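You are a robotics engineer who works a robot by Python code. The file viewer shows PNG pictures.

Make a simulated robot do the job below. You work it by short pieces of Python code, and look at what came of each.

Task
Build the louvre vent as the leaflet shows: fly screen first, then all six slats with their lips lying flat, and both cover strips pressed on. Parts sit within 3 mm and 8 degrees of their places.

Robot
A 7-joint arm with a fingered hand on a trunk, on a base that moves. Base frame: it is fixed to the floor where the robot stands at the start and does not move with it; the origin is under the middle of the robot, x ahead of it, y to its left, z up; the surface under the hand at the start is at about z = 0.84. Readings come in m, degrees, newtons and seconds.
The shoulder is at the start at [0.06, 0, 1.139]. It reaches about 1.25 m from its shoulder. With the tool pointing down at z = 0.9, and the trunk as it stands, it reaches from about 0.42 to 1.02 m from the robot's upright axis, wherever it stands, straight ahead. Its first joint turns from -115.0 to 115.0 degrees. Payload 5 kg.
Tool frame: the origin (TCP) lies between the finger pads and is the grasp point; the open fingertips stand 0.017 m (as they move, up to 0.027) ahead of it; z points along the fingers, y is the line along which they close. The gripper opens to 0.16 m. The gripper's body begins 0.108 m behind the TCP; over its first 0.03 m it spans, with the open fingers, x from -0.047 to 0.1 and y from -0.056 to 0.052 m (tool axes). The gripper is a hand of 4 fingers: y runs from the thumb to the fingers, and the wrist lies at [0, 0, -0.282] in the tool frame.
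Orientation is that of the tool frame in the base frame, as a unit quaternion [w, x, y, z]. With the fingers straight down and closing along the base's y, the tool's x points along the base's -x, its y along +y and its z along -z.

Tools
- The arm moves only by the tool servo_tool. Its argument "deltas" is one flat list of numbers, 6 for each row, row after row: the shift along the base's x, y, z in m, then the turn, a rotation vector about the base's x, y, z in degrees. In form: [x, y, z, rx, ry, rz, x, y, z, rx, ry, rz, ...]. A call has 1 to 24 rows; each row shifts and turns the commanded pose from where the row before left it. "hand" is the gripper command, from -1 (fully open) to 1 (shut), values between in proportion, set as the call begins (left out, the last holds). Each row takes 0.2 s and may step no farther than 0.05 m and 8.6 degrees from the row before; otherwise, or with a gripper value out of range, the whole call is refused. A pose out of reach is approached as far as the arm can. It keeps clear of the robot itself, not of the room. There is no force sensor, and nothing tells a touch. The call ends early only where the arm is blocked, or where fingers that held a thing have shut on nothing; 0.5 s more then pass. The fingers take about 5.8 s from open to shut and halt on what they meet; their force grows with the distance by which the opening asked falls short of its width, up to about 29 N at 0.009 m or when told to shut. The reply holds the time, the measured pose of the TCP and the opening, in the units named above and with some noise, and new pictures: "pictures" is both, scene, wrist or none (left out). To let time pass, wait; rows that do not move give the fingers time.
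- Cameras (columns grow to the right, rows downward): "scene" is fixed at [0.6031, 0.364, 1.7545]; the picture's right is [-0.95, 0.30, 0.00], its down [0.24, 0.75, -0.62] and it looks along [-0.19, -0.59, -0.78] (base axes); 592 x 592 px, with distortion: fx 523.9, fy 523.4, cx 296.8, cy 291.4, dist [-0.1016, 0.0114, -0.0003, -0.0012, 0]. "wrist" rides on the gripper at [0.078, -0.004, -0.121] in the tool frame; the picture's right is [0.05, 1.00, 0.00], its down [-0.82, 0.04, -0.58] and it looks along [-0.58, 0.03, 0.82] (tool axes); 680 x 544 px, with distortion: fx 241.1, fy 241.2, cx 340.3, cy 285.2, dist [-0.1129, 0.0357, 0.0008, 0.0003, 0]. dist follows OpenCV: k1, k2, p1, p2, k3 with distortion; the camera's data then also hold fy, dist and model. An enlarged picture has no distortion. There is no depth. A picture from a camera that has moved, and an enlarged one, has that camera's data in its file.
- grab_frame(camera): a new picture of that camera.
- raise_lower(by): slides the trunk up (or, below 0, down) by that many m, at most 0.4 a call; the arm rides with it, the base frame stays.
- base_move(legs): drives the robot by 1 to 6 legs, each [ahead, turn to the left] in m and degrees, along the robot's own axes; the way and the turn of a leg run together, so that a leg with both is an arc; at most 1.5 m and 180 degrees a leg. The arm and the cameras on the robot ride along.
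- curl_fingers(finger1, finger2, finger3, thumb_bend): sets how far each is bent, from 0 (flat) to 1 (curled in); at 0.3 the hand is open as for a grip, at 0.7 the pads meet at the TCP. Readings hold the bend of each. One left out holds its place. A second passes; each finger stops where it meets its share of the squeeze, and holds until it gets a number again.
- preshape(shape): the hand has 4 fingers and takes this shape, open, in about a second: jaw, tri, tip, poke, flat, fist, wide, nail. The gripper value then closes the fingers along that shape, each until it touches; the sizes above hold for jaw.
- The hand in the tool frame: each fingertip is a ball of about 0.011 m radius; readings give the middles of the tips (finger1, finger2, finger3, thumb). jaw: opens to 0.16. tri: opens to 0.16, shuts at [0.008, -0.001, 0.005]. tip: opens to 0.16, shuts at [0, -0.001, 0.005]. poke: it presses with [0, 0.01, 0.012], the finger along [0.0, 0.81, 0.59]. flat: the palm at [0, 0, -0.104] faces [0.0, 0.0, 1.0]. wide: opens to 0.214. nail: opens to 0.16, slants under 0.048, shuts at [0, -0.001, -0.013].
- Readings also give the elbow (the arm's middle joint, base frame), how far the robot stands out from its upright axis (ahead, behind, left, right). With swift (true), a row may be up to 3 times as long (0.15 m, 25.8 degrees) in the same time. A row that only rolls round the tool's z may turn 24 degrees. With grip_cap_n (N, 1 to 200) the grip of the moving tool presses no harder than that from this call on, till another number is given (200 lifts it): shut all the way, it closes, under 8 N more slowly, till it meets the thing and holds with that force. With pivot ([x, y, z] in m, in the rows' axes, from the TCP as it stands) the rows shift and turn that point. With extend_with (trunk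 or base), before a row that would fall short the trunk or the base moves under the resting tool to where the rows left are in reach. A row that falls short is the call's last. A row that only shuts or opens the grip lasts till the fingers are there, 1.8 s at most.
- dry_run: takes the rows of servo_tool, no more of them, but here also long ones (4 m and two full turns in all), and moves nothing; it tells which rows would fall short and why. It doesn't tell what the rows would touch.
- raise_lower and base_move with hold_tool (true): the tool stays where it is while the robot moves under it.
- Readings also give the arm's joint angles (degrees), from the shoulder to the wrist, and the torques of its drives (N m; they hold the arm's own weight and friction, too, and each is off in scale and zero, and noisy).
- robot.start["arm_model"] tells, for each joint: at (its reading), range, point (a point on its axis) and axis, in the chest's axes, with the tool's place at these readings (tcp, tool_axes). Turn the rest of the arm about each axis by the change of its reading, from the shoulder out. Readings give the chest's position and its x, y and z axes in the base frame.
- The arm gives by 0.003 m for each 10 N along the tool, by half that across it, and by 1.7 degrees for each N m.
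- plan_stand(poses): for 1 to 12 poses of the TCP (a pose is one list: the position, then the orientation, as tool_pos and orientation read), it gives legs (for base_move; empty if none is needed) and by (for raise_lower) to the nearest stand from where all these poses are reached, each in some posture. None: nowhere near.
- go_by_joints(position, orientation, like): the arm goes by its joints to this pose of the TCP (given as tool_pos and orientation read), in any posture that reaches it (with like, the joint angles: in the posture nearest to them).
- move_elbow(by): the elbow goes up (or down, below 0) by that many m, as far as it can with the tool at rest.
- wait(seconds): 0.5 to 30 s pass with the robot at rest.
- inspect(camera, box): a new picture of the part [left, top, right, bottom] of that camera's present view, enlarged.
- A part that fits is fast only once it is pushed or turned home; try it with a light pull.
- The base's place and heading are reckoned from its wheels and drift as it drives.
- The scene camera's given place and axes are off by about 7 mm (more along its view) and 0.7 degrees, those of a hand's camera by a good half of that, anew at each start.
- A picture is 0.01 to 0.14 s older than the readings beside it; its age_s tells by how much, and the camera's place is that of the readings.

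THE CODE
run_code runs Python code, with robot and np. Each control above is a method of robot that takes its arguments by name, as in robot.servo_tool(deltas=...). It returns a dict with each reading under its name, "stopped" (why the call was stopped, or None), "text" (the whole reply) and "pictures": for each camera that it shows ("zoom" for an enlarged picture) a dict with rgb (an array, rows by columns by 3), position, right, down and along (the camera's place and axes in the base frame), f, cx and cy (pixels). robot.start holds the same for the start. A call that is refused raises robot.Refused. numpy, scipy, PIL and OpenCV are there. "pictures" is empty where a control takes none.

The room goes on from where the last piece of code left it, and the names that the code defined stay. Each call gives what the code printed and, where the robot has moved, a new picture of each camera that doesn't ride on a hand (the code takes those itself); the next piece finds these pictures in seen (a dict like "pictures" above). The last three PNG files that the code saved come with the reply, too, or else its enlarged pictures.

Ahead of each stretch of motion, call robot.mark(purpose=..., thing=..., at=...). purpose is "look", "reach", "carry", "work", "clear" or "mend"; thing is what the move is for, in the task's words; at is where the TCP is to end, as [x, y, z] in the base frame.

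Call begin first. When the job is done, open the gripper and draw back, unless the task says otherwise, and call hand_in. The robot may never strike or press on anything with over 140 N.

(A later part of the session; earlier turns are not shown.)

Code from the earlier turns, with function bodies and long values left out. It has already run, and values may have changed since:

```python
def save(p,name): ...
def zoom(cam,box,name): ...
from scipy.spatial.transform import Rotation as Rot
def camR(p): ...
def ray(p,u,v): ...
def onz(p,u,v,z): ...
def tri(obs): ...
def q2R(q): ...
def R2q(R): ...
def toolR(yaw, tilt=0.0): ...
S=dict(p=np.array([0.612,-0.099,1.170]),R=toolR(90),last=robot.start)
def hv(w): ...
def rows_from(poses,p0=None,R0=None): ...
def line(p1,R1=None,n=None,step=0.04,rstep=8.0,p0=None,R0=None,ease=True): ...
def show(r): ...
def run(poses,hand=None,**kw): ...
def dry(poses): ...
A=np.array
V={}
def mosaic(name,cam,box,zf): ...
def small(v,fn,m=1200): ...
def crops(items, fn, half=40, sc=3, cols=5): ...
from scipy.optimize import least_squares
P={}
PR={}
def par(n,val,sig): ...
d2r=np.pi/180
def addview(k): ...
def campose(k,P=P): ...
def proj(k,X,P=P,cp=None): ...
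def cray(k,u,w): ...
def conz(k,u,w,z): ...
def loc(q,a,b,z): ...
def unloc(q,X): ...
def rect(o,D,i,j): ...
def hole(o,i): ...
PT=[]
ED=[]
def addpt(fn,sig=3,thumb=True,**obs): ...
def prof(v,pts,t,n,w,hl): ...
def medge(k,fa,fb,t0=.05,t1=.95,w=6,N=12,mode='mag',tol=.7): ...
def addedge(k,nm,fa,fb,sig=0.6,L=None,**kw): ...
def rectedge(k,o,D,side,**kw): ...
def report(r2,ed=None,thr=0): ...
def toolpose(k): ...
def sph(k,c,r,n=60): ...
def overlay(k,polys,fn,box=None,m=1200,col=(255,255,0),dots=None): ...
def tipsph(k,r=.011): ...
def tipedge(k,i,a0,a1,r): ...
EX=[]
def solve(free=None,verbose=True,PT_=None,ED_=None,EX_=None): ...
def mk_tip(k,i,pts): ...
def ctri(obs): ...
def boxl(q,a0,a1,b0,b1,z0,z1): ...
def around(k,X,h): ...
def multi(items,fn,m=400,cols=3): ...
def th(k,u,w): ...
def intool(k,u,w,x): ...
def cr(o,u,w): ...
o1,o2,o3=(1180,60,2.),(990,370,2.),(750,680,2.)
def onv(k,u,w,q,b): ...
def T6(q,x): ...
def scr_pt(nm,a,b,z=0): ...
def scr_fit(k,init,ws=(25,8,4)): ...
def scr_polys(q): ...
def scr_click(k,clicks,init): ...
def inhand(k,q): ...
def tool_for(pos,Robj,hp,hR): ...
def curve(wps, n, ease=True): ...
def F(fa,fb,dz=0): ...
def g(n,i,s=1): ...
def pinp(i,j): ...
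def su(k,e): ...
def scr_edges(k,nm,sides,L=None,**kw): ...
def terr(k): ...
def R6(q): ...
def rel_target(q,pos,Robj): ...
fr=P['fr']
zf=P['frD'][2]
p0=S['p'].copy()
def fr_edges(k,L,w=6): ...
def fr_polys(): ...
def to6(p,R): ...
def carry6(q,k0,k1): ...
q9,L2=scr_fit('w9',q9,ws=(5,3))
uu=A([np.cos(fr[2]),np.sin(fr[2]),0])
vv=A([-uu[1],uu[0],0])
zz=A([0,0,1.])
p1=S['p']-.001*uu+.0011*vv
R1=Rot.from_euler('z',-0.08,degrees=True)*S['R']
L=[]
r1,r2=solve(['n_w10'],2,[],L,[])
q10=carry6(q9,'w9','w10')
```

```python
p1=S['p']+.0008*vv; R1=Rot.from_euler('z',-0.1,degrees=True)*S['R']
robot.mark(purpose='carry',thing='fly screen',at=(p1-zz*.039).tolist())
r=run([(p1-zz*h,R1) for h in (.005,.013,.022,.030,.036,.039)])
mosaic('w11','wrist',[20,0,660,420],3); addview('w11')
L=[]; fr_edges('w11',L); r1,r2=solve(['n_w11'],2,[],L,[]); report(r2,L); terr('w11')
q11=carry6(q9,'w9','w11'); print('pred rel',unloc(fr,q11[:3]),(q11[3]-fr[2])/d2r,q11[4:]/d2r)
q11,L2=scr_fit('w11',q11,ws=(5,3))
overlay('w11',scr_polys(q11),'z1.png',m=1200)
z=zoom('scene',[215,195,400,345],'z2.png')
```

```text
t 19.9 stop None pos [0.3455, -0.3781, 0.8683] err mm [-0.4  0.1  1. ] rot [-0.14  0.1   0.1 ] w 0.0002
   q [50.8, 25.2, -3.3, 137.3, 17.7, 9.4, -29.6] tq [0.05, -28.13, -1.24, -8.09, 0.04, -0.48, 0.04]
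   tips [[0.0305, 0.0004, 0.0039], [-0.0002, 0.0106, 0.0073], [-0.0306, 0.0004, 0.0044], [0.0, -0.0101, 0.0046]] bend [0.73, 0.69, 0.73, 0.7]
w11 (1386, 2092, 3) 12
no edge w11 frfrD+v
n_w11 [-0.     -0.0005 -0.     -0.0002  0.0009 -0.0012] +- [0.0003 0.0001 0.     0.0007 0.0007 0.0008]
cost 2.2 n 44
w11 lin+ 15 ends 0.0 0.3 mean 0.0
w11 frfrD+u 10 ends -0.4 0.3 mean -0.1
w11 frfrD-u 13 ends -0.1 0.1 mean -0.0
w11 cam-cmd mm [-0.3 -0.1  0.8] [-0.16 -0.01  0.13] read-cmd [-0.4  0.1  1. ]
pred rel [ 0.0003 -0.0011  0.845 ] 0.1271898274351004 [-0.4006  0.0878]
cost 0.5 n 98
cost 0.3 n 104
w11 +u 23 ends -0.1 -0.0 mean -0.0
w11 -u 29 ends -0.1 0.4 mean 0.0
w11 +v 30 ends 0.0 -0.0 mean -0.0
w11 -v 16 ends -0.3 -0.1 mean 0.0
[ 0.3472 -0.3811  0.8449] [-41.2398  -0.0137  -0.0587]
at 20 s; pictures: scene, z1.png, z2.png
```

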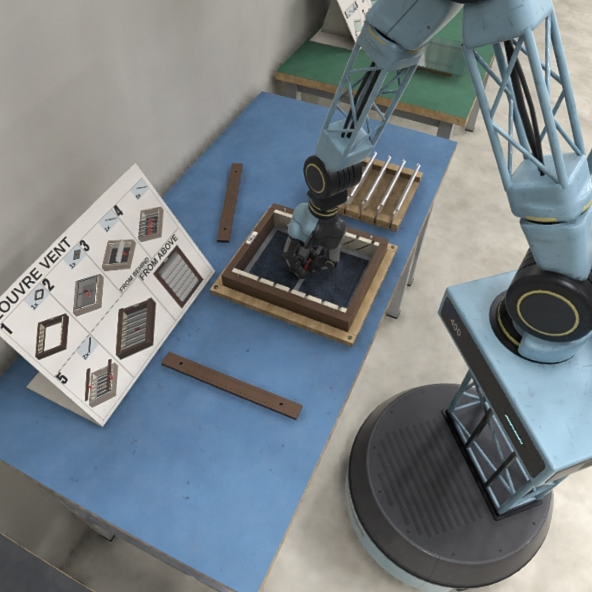

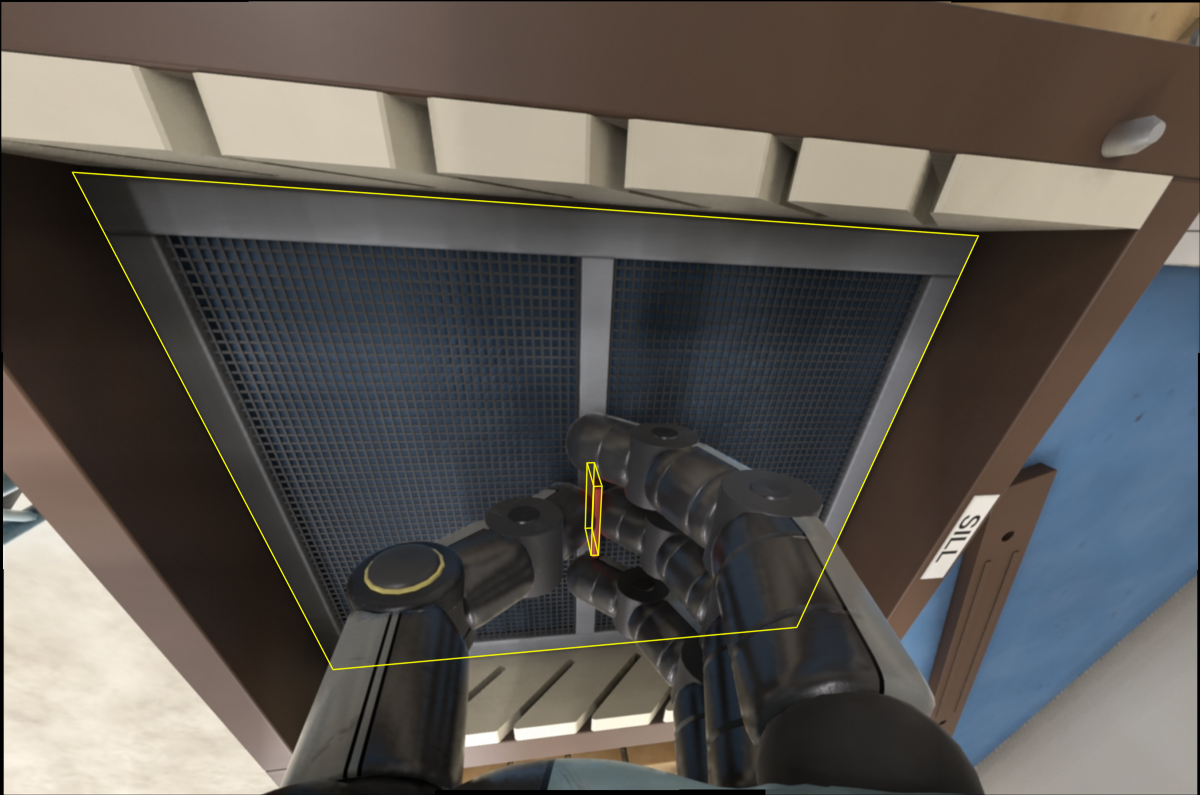

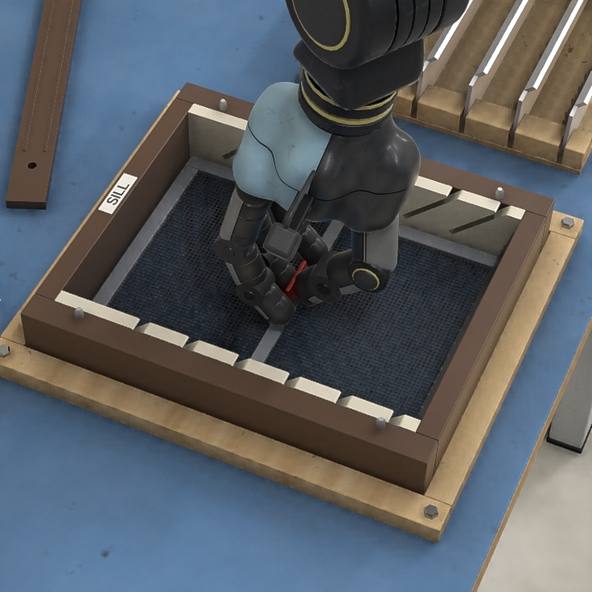

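```python
p1=S['p']-zz*.003; R1=S['R']
r=run([(p1+zz*.001,R1),(p1,R1)])
robot.mark(purpose='clear',thing='fly screen',at=(p1+zz*.1).tolist())
r=run([(p1+zz*.001,R1),(p1+zz*.001,R1),(p1+zz*.001,R1)],hand=hv(0.018))
```

```text
t 20.5 stop None pos [0.3455, -0.3782, 0.8678] err mm [-0.4  0.   3.5] rot [-0.2  -0.05  0.25] w 0.0002
   q [51.0, 25.3, -3.2, 137.3, 17.7, 9.2, -29.7] tq [1.2, -25.32, -0.75, -6.88, 0.09, -0.53, 0.0]
   tips [[0.0305, 0.0004, 0.0039], [-0.0002, 0.0106, 0.0073], [-0.0306, 0.0004, 0.0044], [-0.0009, -0.0088, 0.0048]] bend [0.73, 0.69, 0.73, 0.7]
t 21.6 stop None pos [0.3466, -0.3786, 0.8649] err mm [ 0.7 -0.4 -0.4] rot [-0.05 -0.1   0.27] w 0.0134
   q [51.0, 25.4, -3.1, 137.2, 17.7, 9.1, -29.7] tq [0.65, -27.02, -1.16, -6.53, -0.04, 0.07, 0.09]
   tips [[0.0301, 0.0126, 0.0047], [0.0, 0.0176, 0.0073], [-0.0308, 0.0128, 0.0056], [-0.0005, -0.0177, 0.0024]] bend [0.69, 0.66, 0.7, 0.66]
at 22 s; pictures: scene
```

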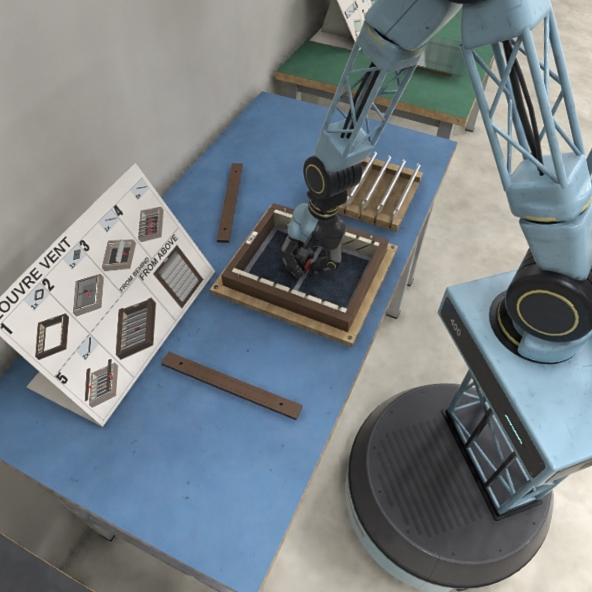

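```python
AM=robot.start['arm_model']; q_at=A(AM['at']); JP=A(AM['point']); JA=A(AM['axis']); JA/=np.linalg.norm(JA,axis=1)[:,None]; JR=A(AM['range'])
def fk(q,h=1.1393):
    R=Rot.identity(); t=np.zeros(3); pts=[]
    for i in range(7):
        pts.append(R.apply(JP[i])+t); Ri=Rot.from_rotvec(JA[i]*np.radians(q[i]-q_at[i])); t=t+R.apply(JP[i]-Ri.apply(JP[i])); R=R*Ri
    o=A([0,0,h]); return R.apply(AM['tcp'])+t+o,R*Rot.from_matrix(A(AM['tool_axes']).T),A(pts)+o
print(fk(S['last']['joint angles'])[0])
def ik(p,R,q0,h,w=1e-4):
    def f(q):
        a,B,_=fk(q,h); return np.r_[(a-p)*10,(B*R.inv()).as_rotvec(),w*(q-q0)*0.2,w*q[2]]
    o=least_squares(f,np.clip(q0,JR[:,0]+.1,JR[:,1]-.1),bounds=(JR[:,0],JR[:,1])); return o.x,np.linalg.norm(o.fun[:6])
yawF=fr[2]/d2r
for h in (1.34,1.44,1.52):
    print('h',h); q=A([70,60,0,110,0,10,150.])
    for nm,p,t in [('rack near',[0.045,-0.53,.89],-10),('rack far',[0.195,-0.665,.89],-10),('s1',loc(fr,.06,0,.89),35),('s3',loc(fr,-.02,0,.89),35),('s6',loc(fr,-.14,0,.90),35),('s6up',loc(fr,-.17,0,.93),35),('s6 45',loc(fr,-.17,0,.92),45)]:
        q,e=ik(A(p),toolR(yawF+180,-t),q,h); print(nm,q.round(0),round(e,4))
```

```text
[ 0.3462 -0.3792  0.8669]
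h 1.34
rack near [ 86.  53.  -2. 115. -16.  20. 150.] 0.0
rack far [ 76.  60.   0.  90. -10.  38. 153.] 0.0
s1 [ 59.  57.   3. 136. -10. -47. 172.] 0.0
s3 [ 60.  59.   0. 145. -12. -58. 171.] 0.0
s6 [ 96.  62.   8. 147. -47. -42. 162.] 0.3744
s6up [111.  60.  14. 147. -64. -30. 168.] 0.5011
s6 45 [112.  79.   0. 147. -68. -71. 142.] 0.4194
h 1.44
rack near [ 85.  64.  -3. 110. -17.  14. 152.] 0.0
rack far [ 76.  70.   0.  85. -11.  34. 155.] 0.0
s1 [ 59.  70.   2. 129. -10. -53. 171.] 0.0
s3 [ 60.  73.   0. 136. -12. -63. 170.] 0.0
s6 [ 70.  81.  -1. 146. -17. -79. 160.] 0.0
s6up [112.  83.  12. 147. -32. -60. 127.] 0.1956
s6 45 [112.  92.   9. 147. -36. -77. 122.] 0.0441
h 1.52
rack near [ 84.  73.  -4. 103. -16.  11. 152.] 0.0
rack far [ 76.  79.   0.  78. -11.  32. 155.] 0.0
s1 [ 59.  80.   2. 121. -10. -54. 170.] 0.0
s3 [ 60.  83.   0. 128. -12. -65. 169.] 0.0
s6 [ 69.  90.  -1. 137. -17. -79. 160.] 0.0
s6up [ 74.  89.  -1. 142. -19. -82. 155.] 0.0
s6 45 [ 82.  97.  -1. 138. -28. -92. 148.] 0.0
at 22 s; pictures: none, as the robot has not moved
```

```python
# slat-local: a across the blade (+ = away from lip), b along, c up; origin = middle of the blade's top edge
par('slD',[.106,.048,.0015,.094,.008,45*d2r,0.0,0.0],[.01,.01,.001,.01,.005,.1,.002,.002]) # halfL, height, halfT, lip halfL, lip width, lip angle, lip root a, lip root c
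def sl_local(P,kind,e,s):
    L,H,t,Ll,w,al,a0,c0=P['slD']
    if kind=='top': return A([s*t,e*L,0])
    if kind=='bot': return A([s*t,e*L,-H])
    d=A([-np.sin(al),0,np.cos(al)]); n=A([np.cos(al),0,np.sin(al)])
    return A([a0,e*Ll,c0])+s*t*n+(w if kind=='tip' else 0)*d
def slp(nm,kind,e,s): return lambda P: T6(P[nm],sl_local(P,kind,e,s))
def slat_polys(q):
    f=lambda *a:T6(q,sl_local(P,*a)); out=[]
    for k1,k2 in (('top','bot'),('root','tip')):
        for e in (-1,1): out.append([f(k1,e,1),f(k2,e,1),f(k2,e,-1),f(k1,e,-1),f(k1,e,1)])
    for k,s in (('bot',1),('bot',-1),('root',1),('tip',1),('tip',-1)): out.append([f(k,-1,s),f(k,1,s)])
    return out
a=conz('s0',*cr(o1,52,671),.839); b=conz('s0',*cr(o1,932,945),.839); rk=A([*((a+b)/2)[:2],np.arctan2(*(a-b)[1::-1])]); print(rk,rk[2]/d2r)
print(unloc(rk,conz('s0',*cr(o1,1204,341),.8615)),unloc(rk,conz('s0',*cr(o1,381,111),.8615)))
mosaic('s4','scene',[305,135,430,235],6)
print(overlay('s4',[],'z1.png',box=(400,250,700,550),m=1200))
print(overlay('s4',[],'z2.png',box=(470,100,770,300),m=1200))
print(overlay('w8',[],'z3.png',box=(940,1330,1400,1600),m=1380))
```

```text
[ 0.1874 -0.5186 -0.7182] -41.151103250405626
[-0.1181 -0.2238  0.8615] [ 0.117  -0.2246  0.8615]
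s4 (617, 769, 3) 4
(400, 250, 4.0)
(470, 100, 4.0)
(940, 1330, 3.0)
at 22 s; pictures: z1.png, z2.png, z3.png
```

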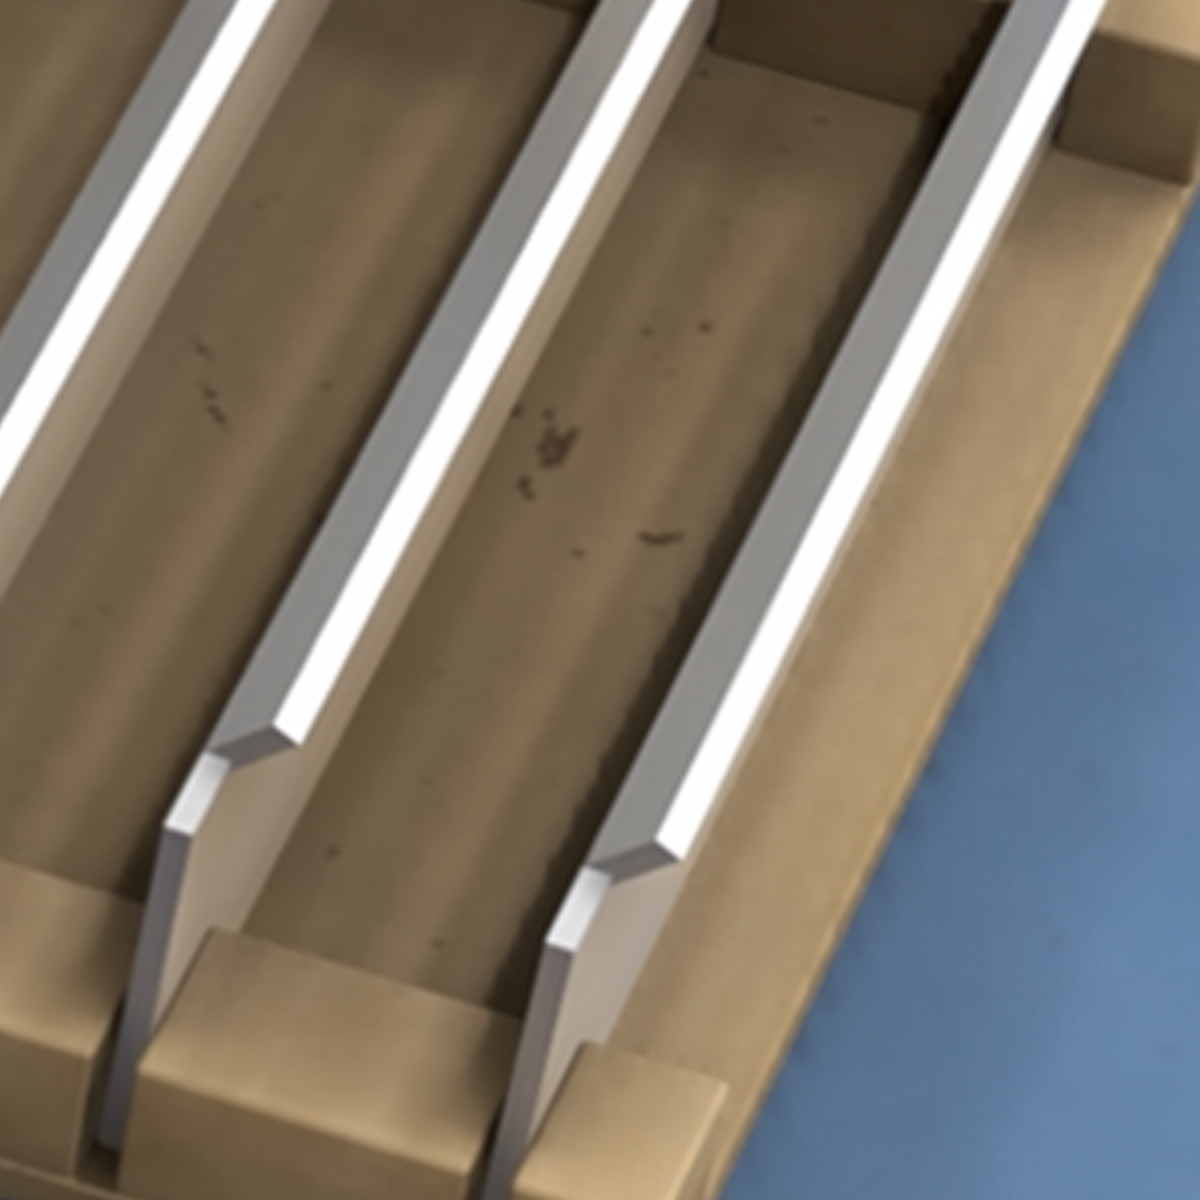

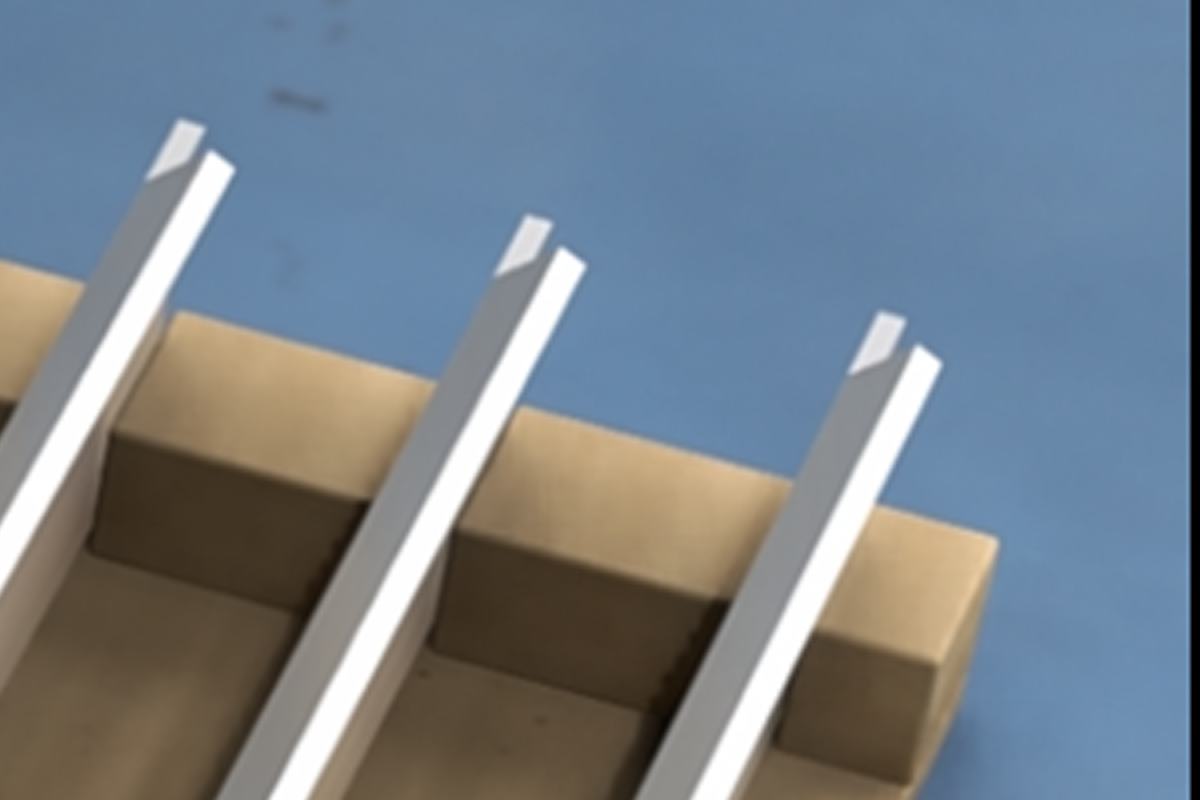

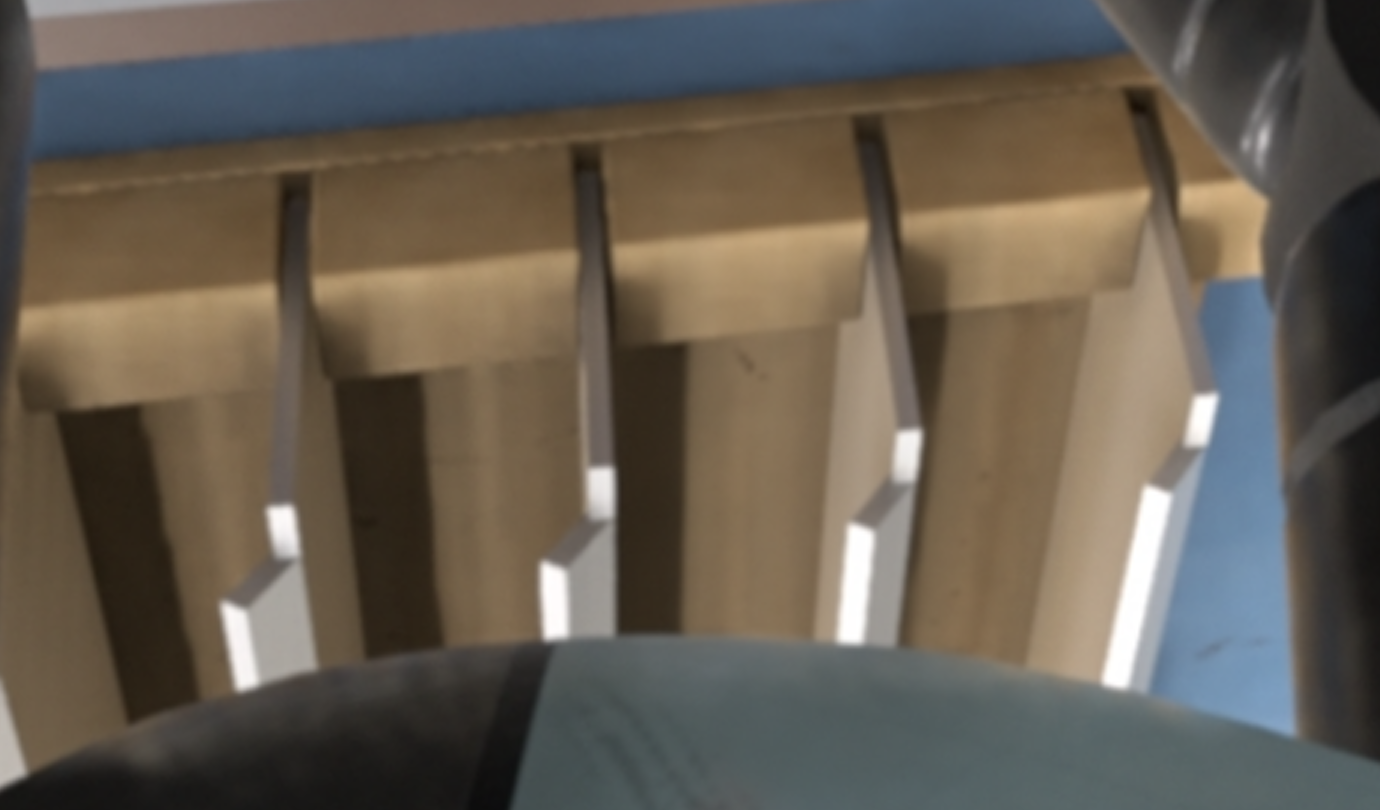

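```python
for i in range(6): par('r%d'%i,[*loc(rk,-.1+.04*i,-.112,.891),rk[2],0,0],[.01,.01,.01,.01,.0005,.05])
oa,ob,oc=(400,250,4.),(470,100,4.),(940,1330,3.)
def sp(i,k,o,kind,e,s,uv,sig=.7): PT.append((k,slp('r%d'%i,kind,e,s),A(cr(o,*uv)),sig))
for i,kind,a,b in [(0,'top',(546,942),(574,950)),(0,'tip',(657,839),(683,860)),(1,'top',(166,826),(191,834)),(1,'tip',(274,724),(299,745)),(1,'bot',(97,1145),(120,1153))]:
    sp(i,'s4',oa,kind,1,1,a); sp(i,'s4',oa,kind,1,-1,b)
for i,kind,a,b in [(0,'top',(880,311),(907,318)),(0,'tip',(917,344),(942,363)),(1,'top',(527,214),(553,220)),(1,'tip',(562,246),(587,265)),(2,'top',(180,119),(206,126)),(2,'tip',(211,150),(236,168))]:
    sp(i,'s4',ob,kind,-1,1,a); sp(i,'s4',ob,kind,-1,-1,b)
sp(0,'s4',oa,'root',1,1,(585,867)); sp(1,'s4',oa,'root',1,1,(208,752)); sp(0,'s4',ob,'root',-1,1,(850,374)); sp(1,'s4',ob,'root',-1,1,(495,275))
for i,kind,b,a in [(2,'top',(266,506),(294,504)),(2,'tip',(221,601),(246,609)),(3,'top',(587,468),(614,466)),(3,'tip',(540,561),(567,569)),(4,'top',(895,431),(921,429)),(4,'tip',(848,522),(873,529)),(5,'top',(1192,394),(1217,392)),(5,'tip',(1145,485),(1170,492))]:
    sp(i,'w8',oc,kind,1,1,a); sp(i,'w8',oc,kind,1,-1,b)
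for i,a,b in [(5,(135,526),(445,52)),(4,(283,573),(583,91)),(3,(434,618),(724,129)),(2,(590,664),(866,168))]:
    sp(i,'s0',o1,'top',1,0,a); sp(i,'s0',o1,'top',-1,0,b)
sp(0,'s0',o1,'bot',1,0,(873,893),1); sp(5,'s0',o1,'bot',1,0,(121,655),1); sp(2,'w8',oc,'bot',1,0,(297,198),2); sp(3,'w8',oc,'bot',1,0,(587,170),2)
PR['slD'][0][5]=45*d2r; PR['slD'][1][5]=.1
EX.append(lambda Q:A([(Q['r%d'%i][2]-Q['r2'][2])/1e-4 for i in range(6)]+[(Q['r%d'%i][5]-Q['r2'][5])/.01 for i in range(6)]))
for k in ('w9','w10','w11'): fr_edges(k,ED)
for i,uv in enumerate([(956,154),(929,150),(805,138),(771,133),(630,120),(588,114),(429,98),(381,93),(194,73),(137,66)]):
    if i%2==0: PT.append(('w11',F(su(i//2,i%2),g('frI',2)),A(th('w11',*uv)),3))
r1,r2=solve(); print([(p[0],p[2].round(),r.round(1)) for p,r in zip(PT,r1) if np.abs(r).max()>1.8])
for i in range(6): print(unloc(rk,P['r%d'%i][:3]),P['r%d'%i][3:]/d2r)
print(P['slD'][5]/d2r)
```

```text
no edge w11 frfrD+v
scene [ 0.0017 -0.0008  0.0037 -0.0008 -0.0052 -0.0152] +- [0.0012 0.0011 0.0008 0.001  0.0011 0.0009]
wrist [ 0.0051  0.0007 -0.0153  0.0023 -0.0003  0.004 ] +- [0.0004 0.0003 0.0005 0.0006 0.0009 0.001 ]
scr [ 0.7     0.0004 -0.7475] +- [0.0003 0.0003 0.0011]
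scrD [0.1306 0.0966 0.8434] +- [0.0001 0.0001 0.0005]
st1 [ 0.5804 -0.1425 -0.7013] +- [0.0003 0.0003 0.0014]
st2 [ 0.4656 -0.6649 -1.9075] +- [0.0006 0.0009 0.0016]
stD [0.1478 0.0151 0.8478 0.1102] +- [0.0002 0.0001 0.0005 0.0004]
fr [ 0.3479 -0.3812 -0.7209] +- [0.0004 0.0004 0.0011]
frD [0.1476 0.1279 0.8887] +- [0.0003 0.0002 0.0005]
rad [0.01   0.0124] +- [0.0002 0.0003]
scr2 [ 0.6302  0.0633 -0.7456] +- [0.0004 0.0004 0.0013]
frI [0.132  0.0978 0.1082] +- [0.0002 0.0002 0.0002]
pin [0.1099 0.1132 0.0077] +- [0.0002 0.0002 0.0003]
slot [0.0719 0.0369 0.008 ] +- [0.0003 0.0001 0.0003]
h8 [ 0.3526 -0.3751  0.9142 -0.7199  0.0013 -0.0031] +- [0.0004 0.0004 0.0005 0.0012 0.0014 0.0017]
slD [ 0.1073  0.0445  0.0016  0.0954  0.0094  0.7148 -0.0002 -0.0013] +- [0.0002 0.0003 0.0001 0.0002 0.0002 0.0213 0.0002 0.0002]
r0 [ 0.0372 -0.5357  0.8905 -0.7212 -0.     -0.0286] +- [0.0008 0.001  0.0008 0.0014 0.0005 0.0083]
r1 [ 0.0673 -0.5621  0.8905 -0.7209 -0.0001 -0.0339] +- [0.0008 0.001  0.0008 0.0014 0.0005 0.006 ]
r2 [ 0.0973 -0.5882  0.8905 -0.7199 -0.     -0.0304] +- [0.0008 0.001  0.0008 0.0017 0.0005 0.0071]
r3 [ 0.1276 -0.6147  0.8905 -0.7193  0.0001 -0.0286] +- [0.0008 0.001  0.0008 0.0022 0.0005 0.0101]
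r4 [ 0.1578 -0.6409  0.8905 -0.7187  0.0001 -0.0283] +- [0.0008 0.0011 0.0008 0.0022 0.0005 0.0117]
r5 [ 0.1877 -0.6675  0.8904 -0.7193 -0.     -0.0367] +- [0.0008 0.0011 0.0008 0.0022 0.0005 0.0093]
cost 160.4 n 1593
[('s0', array([1018., 1668.]), array([ 0.7, -1.9])), ('w1', array([1249.,    4.]), array([-0.2, -2.7])), ('s4', array([617., 166.]), array([-1.9,  0.2])), ('w8', array([1022., 1533.]), array([-1.3,  1.8])), ('w8', array([1120., 1517.]), array([ 1.9, -1.6])), ('w8', array([1231., 1506.]), array([-0.8,  1.8])), ('w8', array([1330., 1494.]), array([-1. ,  1.9])), ('s0', array([1240.,  388.]), array([0.6, 2.5])), ('w11', array([1667.,  269.]), array([ 1.9, -2.1])), ('w11', array([1404.,  241.]), array([ 0.4, -2.4])), ('w11', array([1099.,  210.]), array([ 0.1, -2.9])), ('w11', array([748., 171.]), array([-0.7, -2.7])), ('w11', array([339., 128.]), array([-1.2, -2.9]))]
[-0.1018 -0.1117  0.8905] [-41.3211  -0.001   -1.6406]
[-0.0618 -0.1118  0.8905] [-41.3061  -0.0048  -1.9444]
[-0.022  -0.1117  0.8905] [-41.2499  -0.0019  -1.7446]
[ 0.0182 -0.1116  0.8905] [-41.2144   0.0047  -1.6389]
[ 0.0582 -0.1115  0.8905] [-41.1795   0.0054  -1.6206]
[ 0.0982 -0.1119  0.8904] [-41.2146  -0.0026  -2.1004]
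40.95684389563815
at 22 s; pictures: none, as the robot has not moved
```

```python
fr=P['fr']; zf=P['frD'][2]; uu=A([np.cos(fr[2]),np.sin(fr[2]),0]); vv=A([-uu[1],uu[0],0]); yawF=fr[2]/d2r
for k,items in dict(w4=[('f1 dip',(727,461),.042),('f1 pip',(841,523),.043),('f2 dip',(707,550),.012),('th dip',(480,545),.015),('th pip',(350,606),.017)],w7=[('f1 dip',(674,458),.042),('f1 pip',(787,519),.043),('f3 dip',(648,619),-.018),('th dip',(517,546),.015),('th pip',(386,601),.017)]).items():
    print(k,V[k]['tips'].tolist())
    for n,uv,x in items: print('  ',n,intool(k,*th(k,*uv),x))
for n,a,b,x in [('f1 dip',(688,463),(768,468),.041),('f1 pip',(790,520),(897,535),.042),('th dip',(440,547),(523,545),.014),('th pip',(291,612),(412,606),.016)]:
    print(n,'r',np.linalg.norm(intool('w4',*th('w4',*a),x)-intool('w4',*th('w4',*b),x))/2)
p,R=toolpose('w8')
for n,a,b in [('f1 dip',(662,434),(462,617)),('f1 pip',(768,491),(427,542)),('th dip',(523,516),(588,610)),('th pip',(403,570),(655,589))]:
    X,e=ctri([('w8',*th('w8',*a)),('s2',*b)]); print(n,R.inv().apply(X-p),e)
# slot walls
par('sw',[.0690,46*d2r,.0019],[.01,.1,.001])
def swp(k,side,s,b=-1): return lambda P: loc(P['fr'],P['sw'][0]-k*P['slot'][1]+s*np.cos(P['sw'][1])+side*P['sw'][2]*np.sin(P['sw'][1]),b*P['frI'][1],P['frD'][2]-s*np.sin(P['sw'][1])+side*P['sw'][2]*np.cos(P['sw'][1]))
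for w in (3,2.5):
    L=[]
    for k in range(6):
        for side in (1,-1):
            addedge('s0','sw%d%d'%(k,side),swp(k,side,.008),swp(k,side,.042),L=L,w=w,N=8)
            if k in (1,2): addedge('w11','sw%d%d'%(k,side),swp(k,side,.008),swp(k,side,.042),L=L,w=w+1,N=8)
    r1,r2=solve(['sw'],2,[],L,[])
report(r2,L); print(P['sw'][1]/d2r)
def slot_sn(X,k):
    a=X[0]-(P['sw'][0]-k*P['slot'][1]); z=X[2]-zf; t=P['sw'][1]; return A([a*np.cos(t)-z*np.sin(t),a*np.sin(t)+z*np.cos(t)])*1e3
for k,uv in [(0,(188,266)),(0,(198,276)),(0,(305,206)),(0,(341,211)),(0,(310,221)),(5,(901,500)),(5,(911,512)),(5,(1046,443)),(5,(1081,451)),(5,(1045,458))]: print(k,slot_sn(onv('s0',*cr(o2,*uv),fr,-P['frI'][1]),k))
overlay('w11',[[swp(k,s,0)(P),swp(k,s,.0475)(P)] for k in range(2,3) for s in (1,-1)],'z1.png',box=(800,1100,1200,1350))
```

```text
w4 [[0.0301, 0.0209, 0.0065], [-0.0005, 0.0214, 0.0069], [-0.0301, 0.0202, 0.0074], [0.0004, -0.0232, 0.0039]]
   f1 dip [ 0.042   0.0387 -0.0132]
   f1 pip [ 0.043   0.0545 -0.0497]
   f2 dip [ 0.012   0.0387 -0.0129]
   th dip [ 0.015  -0.0322 -0.02  ]
   th pip [ 0.017  -0.0553 -0.0523]
w7 [[0.0303, 0.0016, 0.0032], [0.0002, 0.0107, 0.0065], [-0.0309, 0.0016, 0.0043], [0.0007, -0.0101, 0.0034]]
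   f1 dip [ 0.042   0.0232 -0.0128]
   f1 pip [ 0.043   0.0425 -0.049 ]
   f3 dip [-0.018   0.0223 -0.0133]
   th dip [ 0.015  -0.0216 -0.0199]
   th pip [ 0.017  -0.0483 -0.0502]
f1 dip r 0.011312147164057795
f1 pip r 0.010921204335412691
th dip r 0.012298369447173767
th pip r 0.013466538954862271
f1 dip [ 0.0414  0.0218 -0.0102] [0.0006 0.0006]
f1 pip [ 0.0402  0.0435 -0.0432] [0.0005 0.0005]
th dip [ 0.0114 -0.0223 -0.0121] [0.0002 0.0002]
th pip [ 0.016  -0.0479 -0.0477] [0.0004 0.0004]
sw [0.0678 0.798  0.002 ] +- [0.0002 0.0047 0.    ]
cost 36.8 n 122
sw [0.0673 0.7868 0.002 ] +- [0.0002 0.0048 0.    ]
cost 28.2 n 122
s0 sw01 8 ends 0.3 0.4 mean 0.3
s0 sw0-1 8 ends 0.4 0.4 mean 0.4
s0 sw11 8 ends 0.1 0.2 mean 0.2
w11 sw11 3 ends 3.6 0.3 mean 2.3
s0 sw1-1 8 ends 0.3 0.3 mean 0.3
w11 sw1-1 4 ends -0.5 1.6 mean 0.5
s0 sw21 8 ends 0.0 0.1 mean 0.1
w11 sw21 8 ends -1.1 -0.9 mean -1.0
s0 sw2-1 8 ends 0.2 0.1 mean 0.1
w11 sw2-1 8 ends -0.5 -0.5 mean -0.6
s0 sw31 8 ends -0.1 -0.0 mean -0.1
s0 sw3-1 8 ends 0.0 0.0 mean 0.0
s0 sw41 8 ends -0.2 -0.1 mean -0.2
s0 sw4-1 8 ends -0.1 -0.1 mean -0.1
s0 sw51 8 ends -0.4 -0.3 mean -0.3
s0 sw5-1 8 ends -0.3 -0.3 mean -0.3
45.08277612918164
0 [49.7194  1.845 ]
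0 [49.4555 -1.6465]
0 [4.7156 2.7984]
0 [-3.39  -2.289]
0 [ 6.8544 -1.2068]
5 [49.3974  1.8078]
5 [49.4509 -2.1728]
5 [3.3815 2.7479]
5 [-3.1912 -2.3819]
5 [ 6.525  -0.8697]
at 22 s; pictures: z1.png
```

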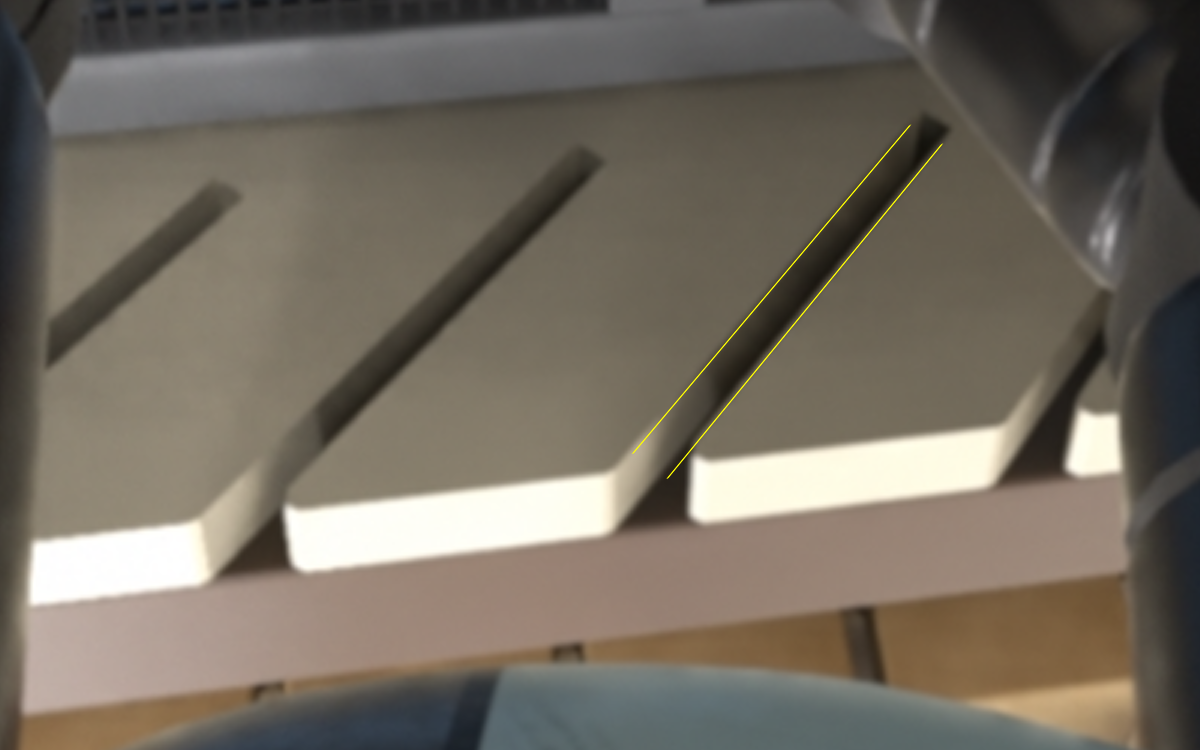

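```python
robot.mark(purpose='clear',thing='fly screen',at=(S['p']+zz*.13).tolist())
r=robot.raise_lower(by=0.13); S['p']=S['p']+zz*.13; S['last']=r; show(r)
robot.mark(purpose='reach',thing='first slat',at=[0.037,-0.536,0.89])
r=robot.raise_lower(by=0.28,hold_tool=True); S['last']=r; show(r); print(r['text'])
mosaic('w12','wrist',[60,0,620,420],3.5); addview('w12'); terr('w12')
overlay('w12',fr_polys()+sum([slat_polys(P['r%d'%i]) for i in range(6)],[]),'z1.png',m=1400)
def RB(t,yaw=None): return toolR((yawF if yaw is None else yaw)+180,-t)   # t>0: fingers point toward the sill
def slotpt(k,s,n=0,b=0):
    t=45*d2r; return loc(P['fr'],.0676-k*.0368+s*np.cos(t)+n*np.sin(t),b,P['frD'][2]-s*np.sin(t)+n*np.cos(t))
pr=P['r0'][:3]
dry([(S['p']*.5+.5*(pr+zz*.1),toolR(yawF-90)),(pr+zz*.1,RB(-15)),(pr,RB(-15)),(pr+zz*.07,RB(-15)),(slotpt(0,-.06),RB(30)),(slotpt(0,0),RB(30)),(slotpt(2,-.06),RB(30)),(slotpt(2,0),RB(30)),(slotpt(5,-.06),RB(38)),(slotpt(5,-.03),RB(38))])
```

```text
t 23.8 stop None pos [0.3462, -0.3779, 0.9944] err mm [ 0.3  0.3 -0.9] rot [-0.2  -0.05  0.25] w 0.0167
   q [51.6, 25.5, -2.5, 137.3, 16.3, 8.9, -28.3] tq [0.42, -28.54, -0.76, -7.36, -0.04, -0.26, 0.05]
   tips [[0.0308, 0.0194, 0.0062], [0.0007, 0.0184, 0.0064], [-0.0303, 0.0188, 0.0059], [-0.0001, -0.0219, 0.0036]] bend [0.66, 0.66, 0.66, 0.66]
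t 28.4 stop None pos [0.3466, -0.3777, 0.9943] err mm [ 0.7  0.5 -1. ] rot [-0.2  -0.05  0.25] w 0.0167
   q [61.2, 63.4, 7.3, 126.4, 13.8, -18.8, -30.4] tq [0.57, -39.23, 1.77, 0.1, -0.1, -0.35, 0.04]
   tips [[0.0308, 0.0194, 0.0062], [0.0007, 0.0184, 0.0064], [-0.0303, 0.0188, 0.0059], [-0.0001, -0.0219, 0.0036]] bend [0.66, 0.66, 0.66, 0.66]
t: 28.4
tool_pos: [0.3466, -0.3777, 0.9943]
orientation: [0.072, 0.908, 0.411, 0.028]
width: 0.0167
shape: jaw
bend: [0.66, 0.66, 0.66, 0.66]
fingertips: [[0.0308, 0.0194, 0.0062], [0.0007, 0.0184, 0.0064], [-0.0303, 0.0188, 0.0059], [-0.0001, -0.0219, 0.0036]]
joint angles: [61.2, 63.4, 7.3, 126.4, 13.8, -18.8, -30.4]
joint torques: [0.57, -39.23, 1.77, 0.1, -0.1, -0.35, 0.04]
elbow: [0.2878, -0.4052, 1.7315]
trunk travel left (down, up): [-0.904, 0.086]
robot x, y, heading: [-0.002, 0.0009, -0.1]
stands out: [0.422, 0.31, 0.35, 0.493]
chest position: [0.001, 0.0001, 1.5457]
chest axes: [[1.0, 0.0, 0.0], [0.0, 1.0, 0.0002], [0.0, -0.0002, 1.0]]
w12 (1622, 2156, 3) 12
w12 cam-cmd mm [-0.2  0.   1.5] [-0.11 -0.09  0.22] read-cmd [ 0.7  0.5 -1. ]
every row is in reach
fingertips at the last pose, as now bent (base frame): [[0.216, -0.305, 0.894], [0.236, -0.283, 0.894], [0.256, -0.26, 0.894], [0.259, -0.303, 0.921]]
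at 28 s; pictures: scene, z1.png
```

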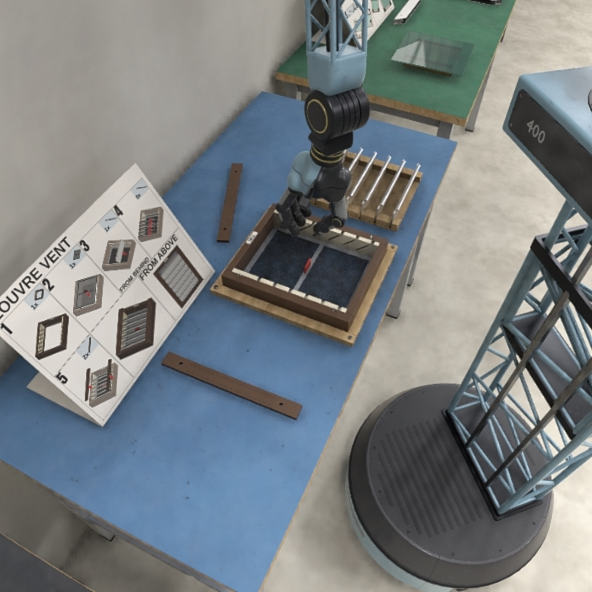

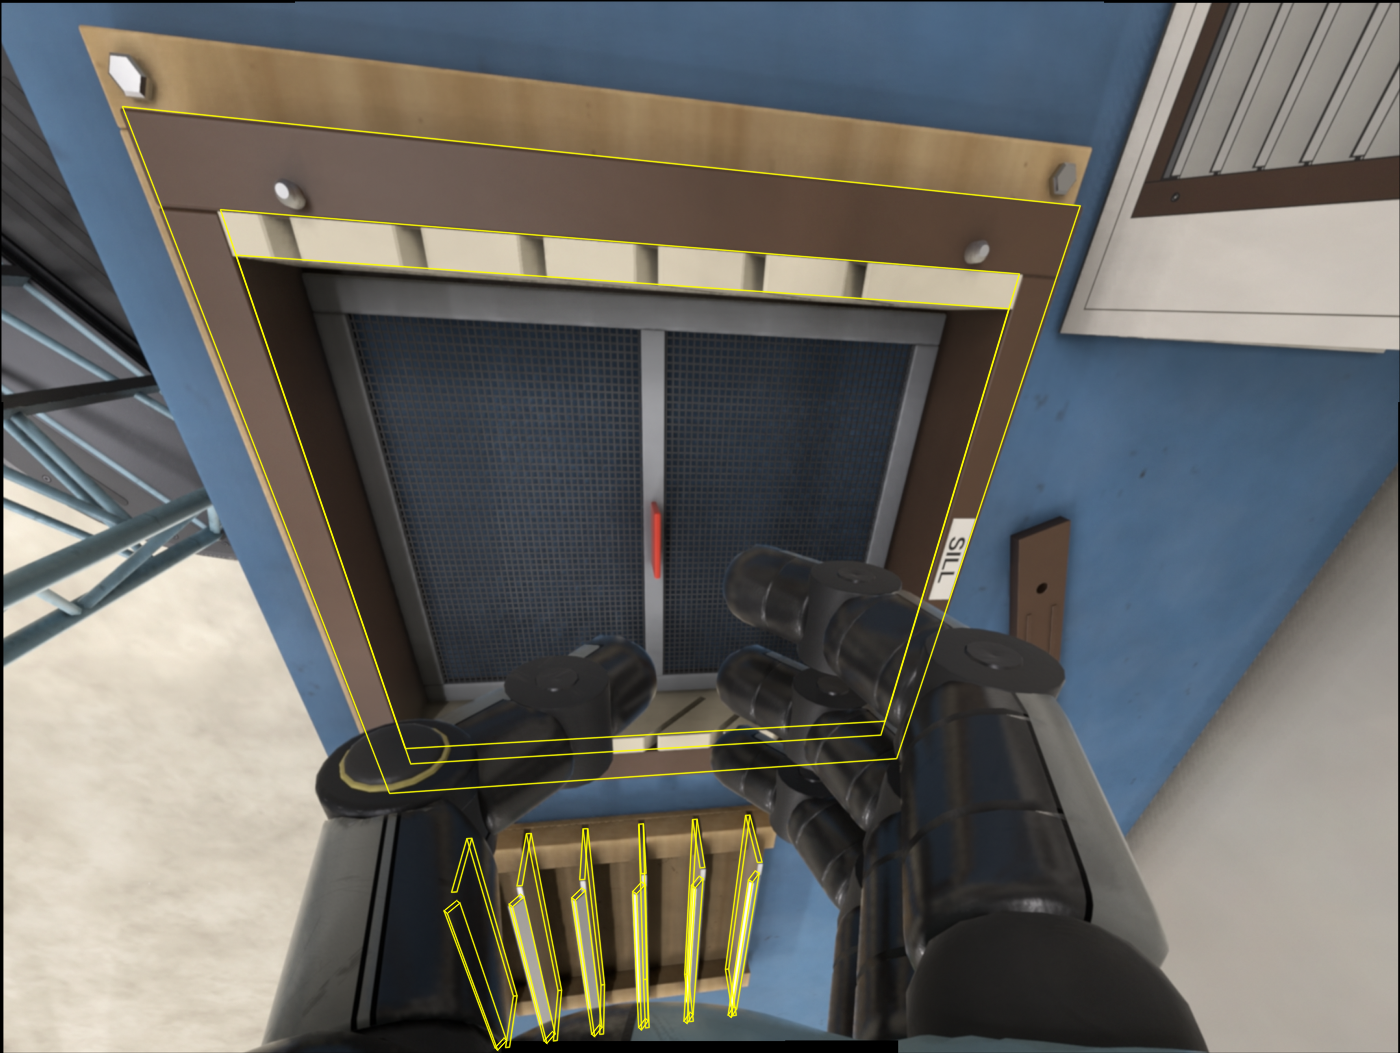

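```python
G=6.5
def pick_pose(q,d=.007,thumb_a=.0146,thumb=A([0,-.0190,.004])):
    Rs=R6(q); g_=G*d2r; y=A([-np.cos(g_),0,np.sin(g_)]); z=A([-np.sin(g_),0,-np.cos(g_)])
    R=Rs*Rot.from_matrix(A([np.cross(y,z),y,z]).T)
    return T6(q,[thumb_a,0,-d])-R.apply(thumb),R
pg,Rg=pick_pose(P['r0']); print(pg)
robot.mark(purpose='reach',thing='first slat',at=pg.tolist())
ph=pg+zz*.03; p0=S['p'].copy()
path=curve([(np.r_[(p0*.45+ph*.55)[:2],.985],toolR(yawF-90,6.5)),(np.r_[(p0*.08+ph*.92)[:2],.95],toolR(yawF-160,5)),(ph,Rg)],24)
r=run(path,hand=hv(.013),grip_cap_n=15)
mosaic('w13','wrist',[100,40,560,420],3.5); addview('w13'); terr('w13')
overlay('w13',fr_polys()+sum([slat_polys(P['r%d'%i]) for i in range(6)],[]),'z1.png',m=1400)
```

```text
[ 0.0343 -0.5332  0.8895]
max row 0.0184 8.17
t 33.7 stop None pos [0.0321, -0.5335, 0.9204] err mm [-2.2 -0.3  0.9] rot [-0.05 -0.08 -0.11] w 0.0147
   q [70.6, 76.3, -22.6, 105.5, 80.1, 19.5, 64.2] tq [1.12, -43.22, -7.46, -2.0, -0.02, -0.15, 0.06]
   tips [[0.0298, 0.0167, 0.0061], [-0.0005, 0.017, 0.0062], [-0.0307, 0.0172, 0.0049], [0.0002, -0.0188, 0.004]] bend [0.67, 0.67, 0.67, 0.66]
w13 (1466, 1787, 3) 9
w13 cam-cmd mm [-3.8 -0.4  0.7] [-0.09 -0.11 -0.18] read-cmd [-2.2 -0.3  0.9]
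at 34 s; pictures: scene, z1.png
```

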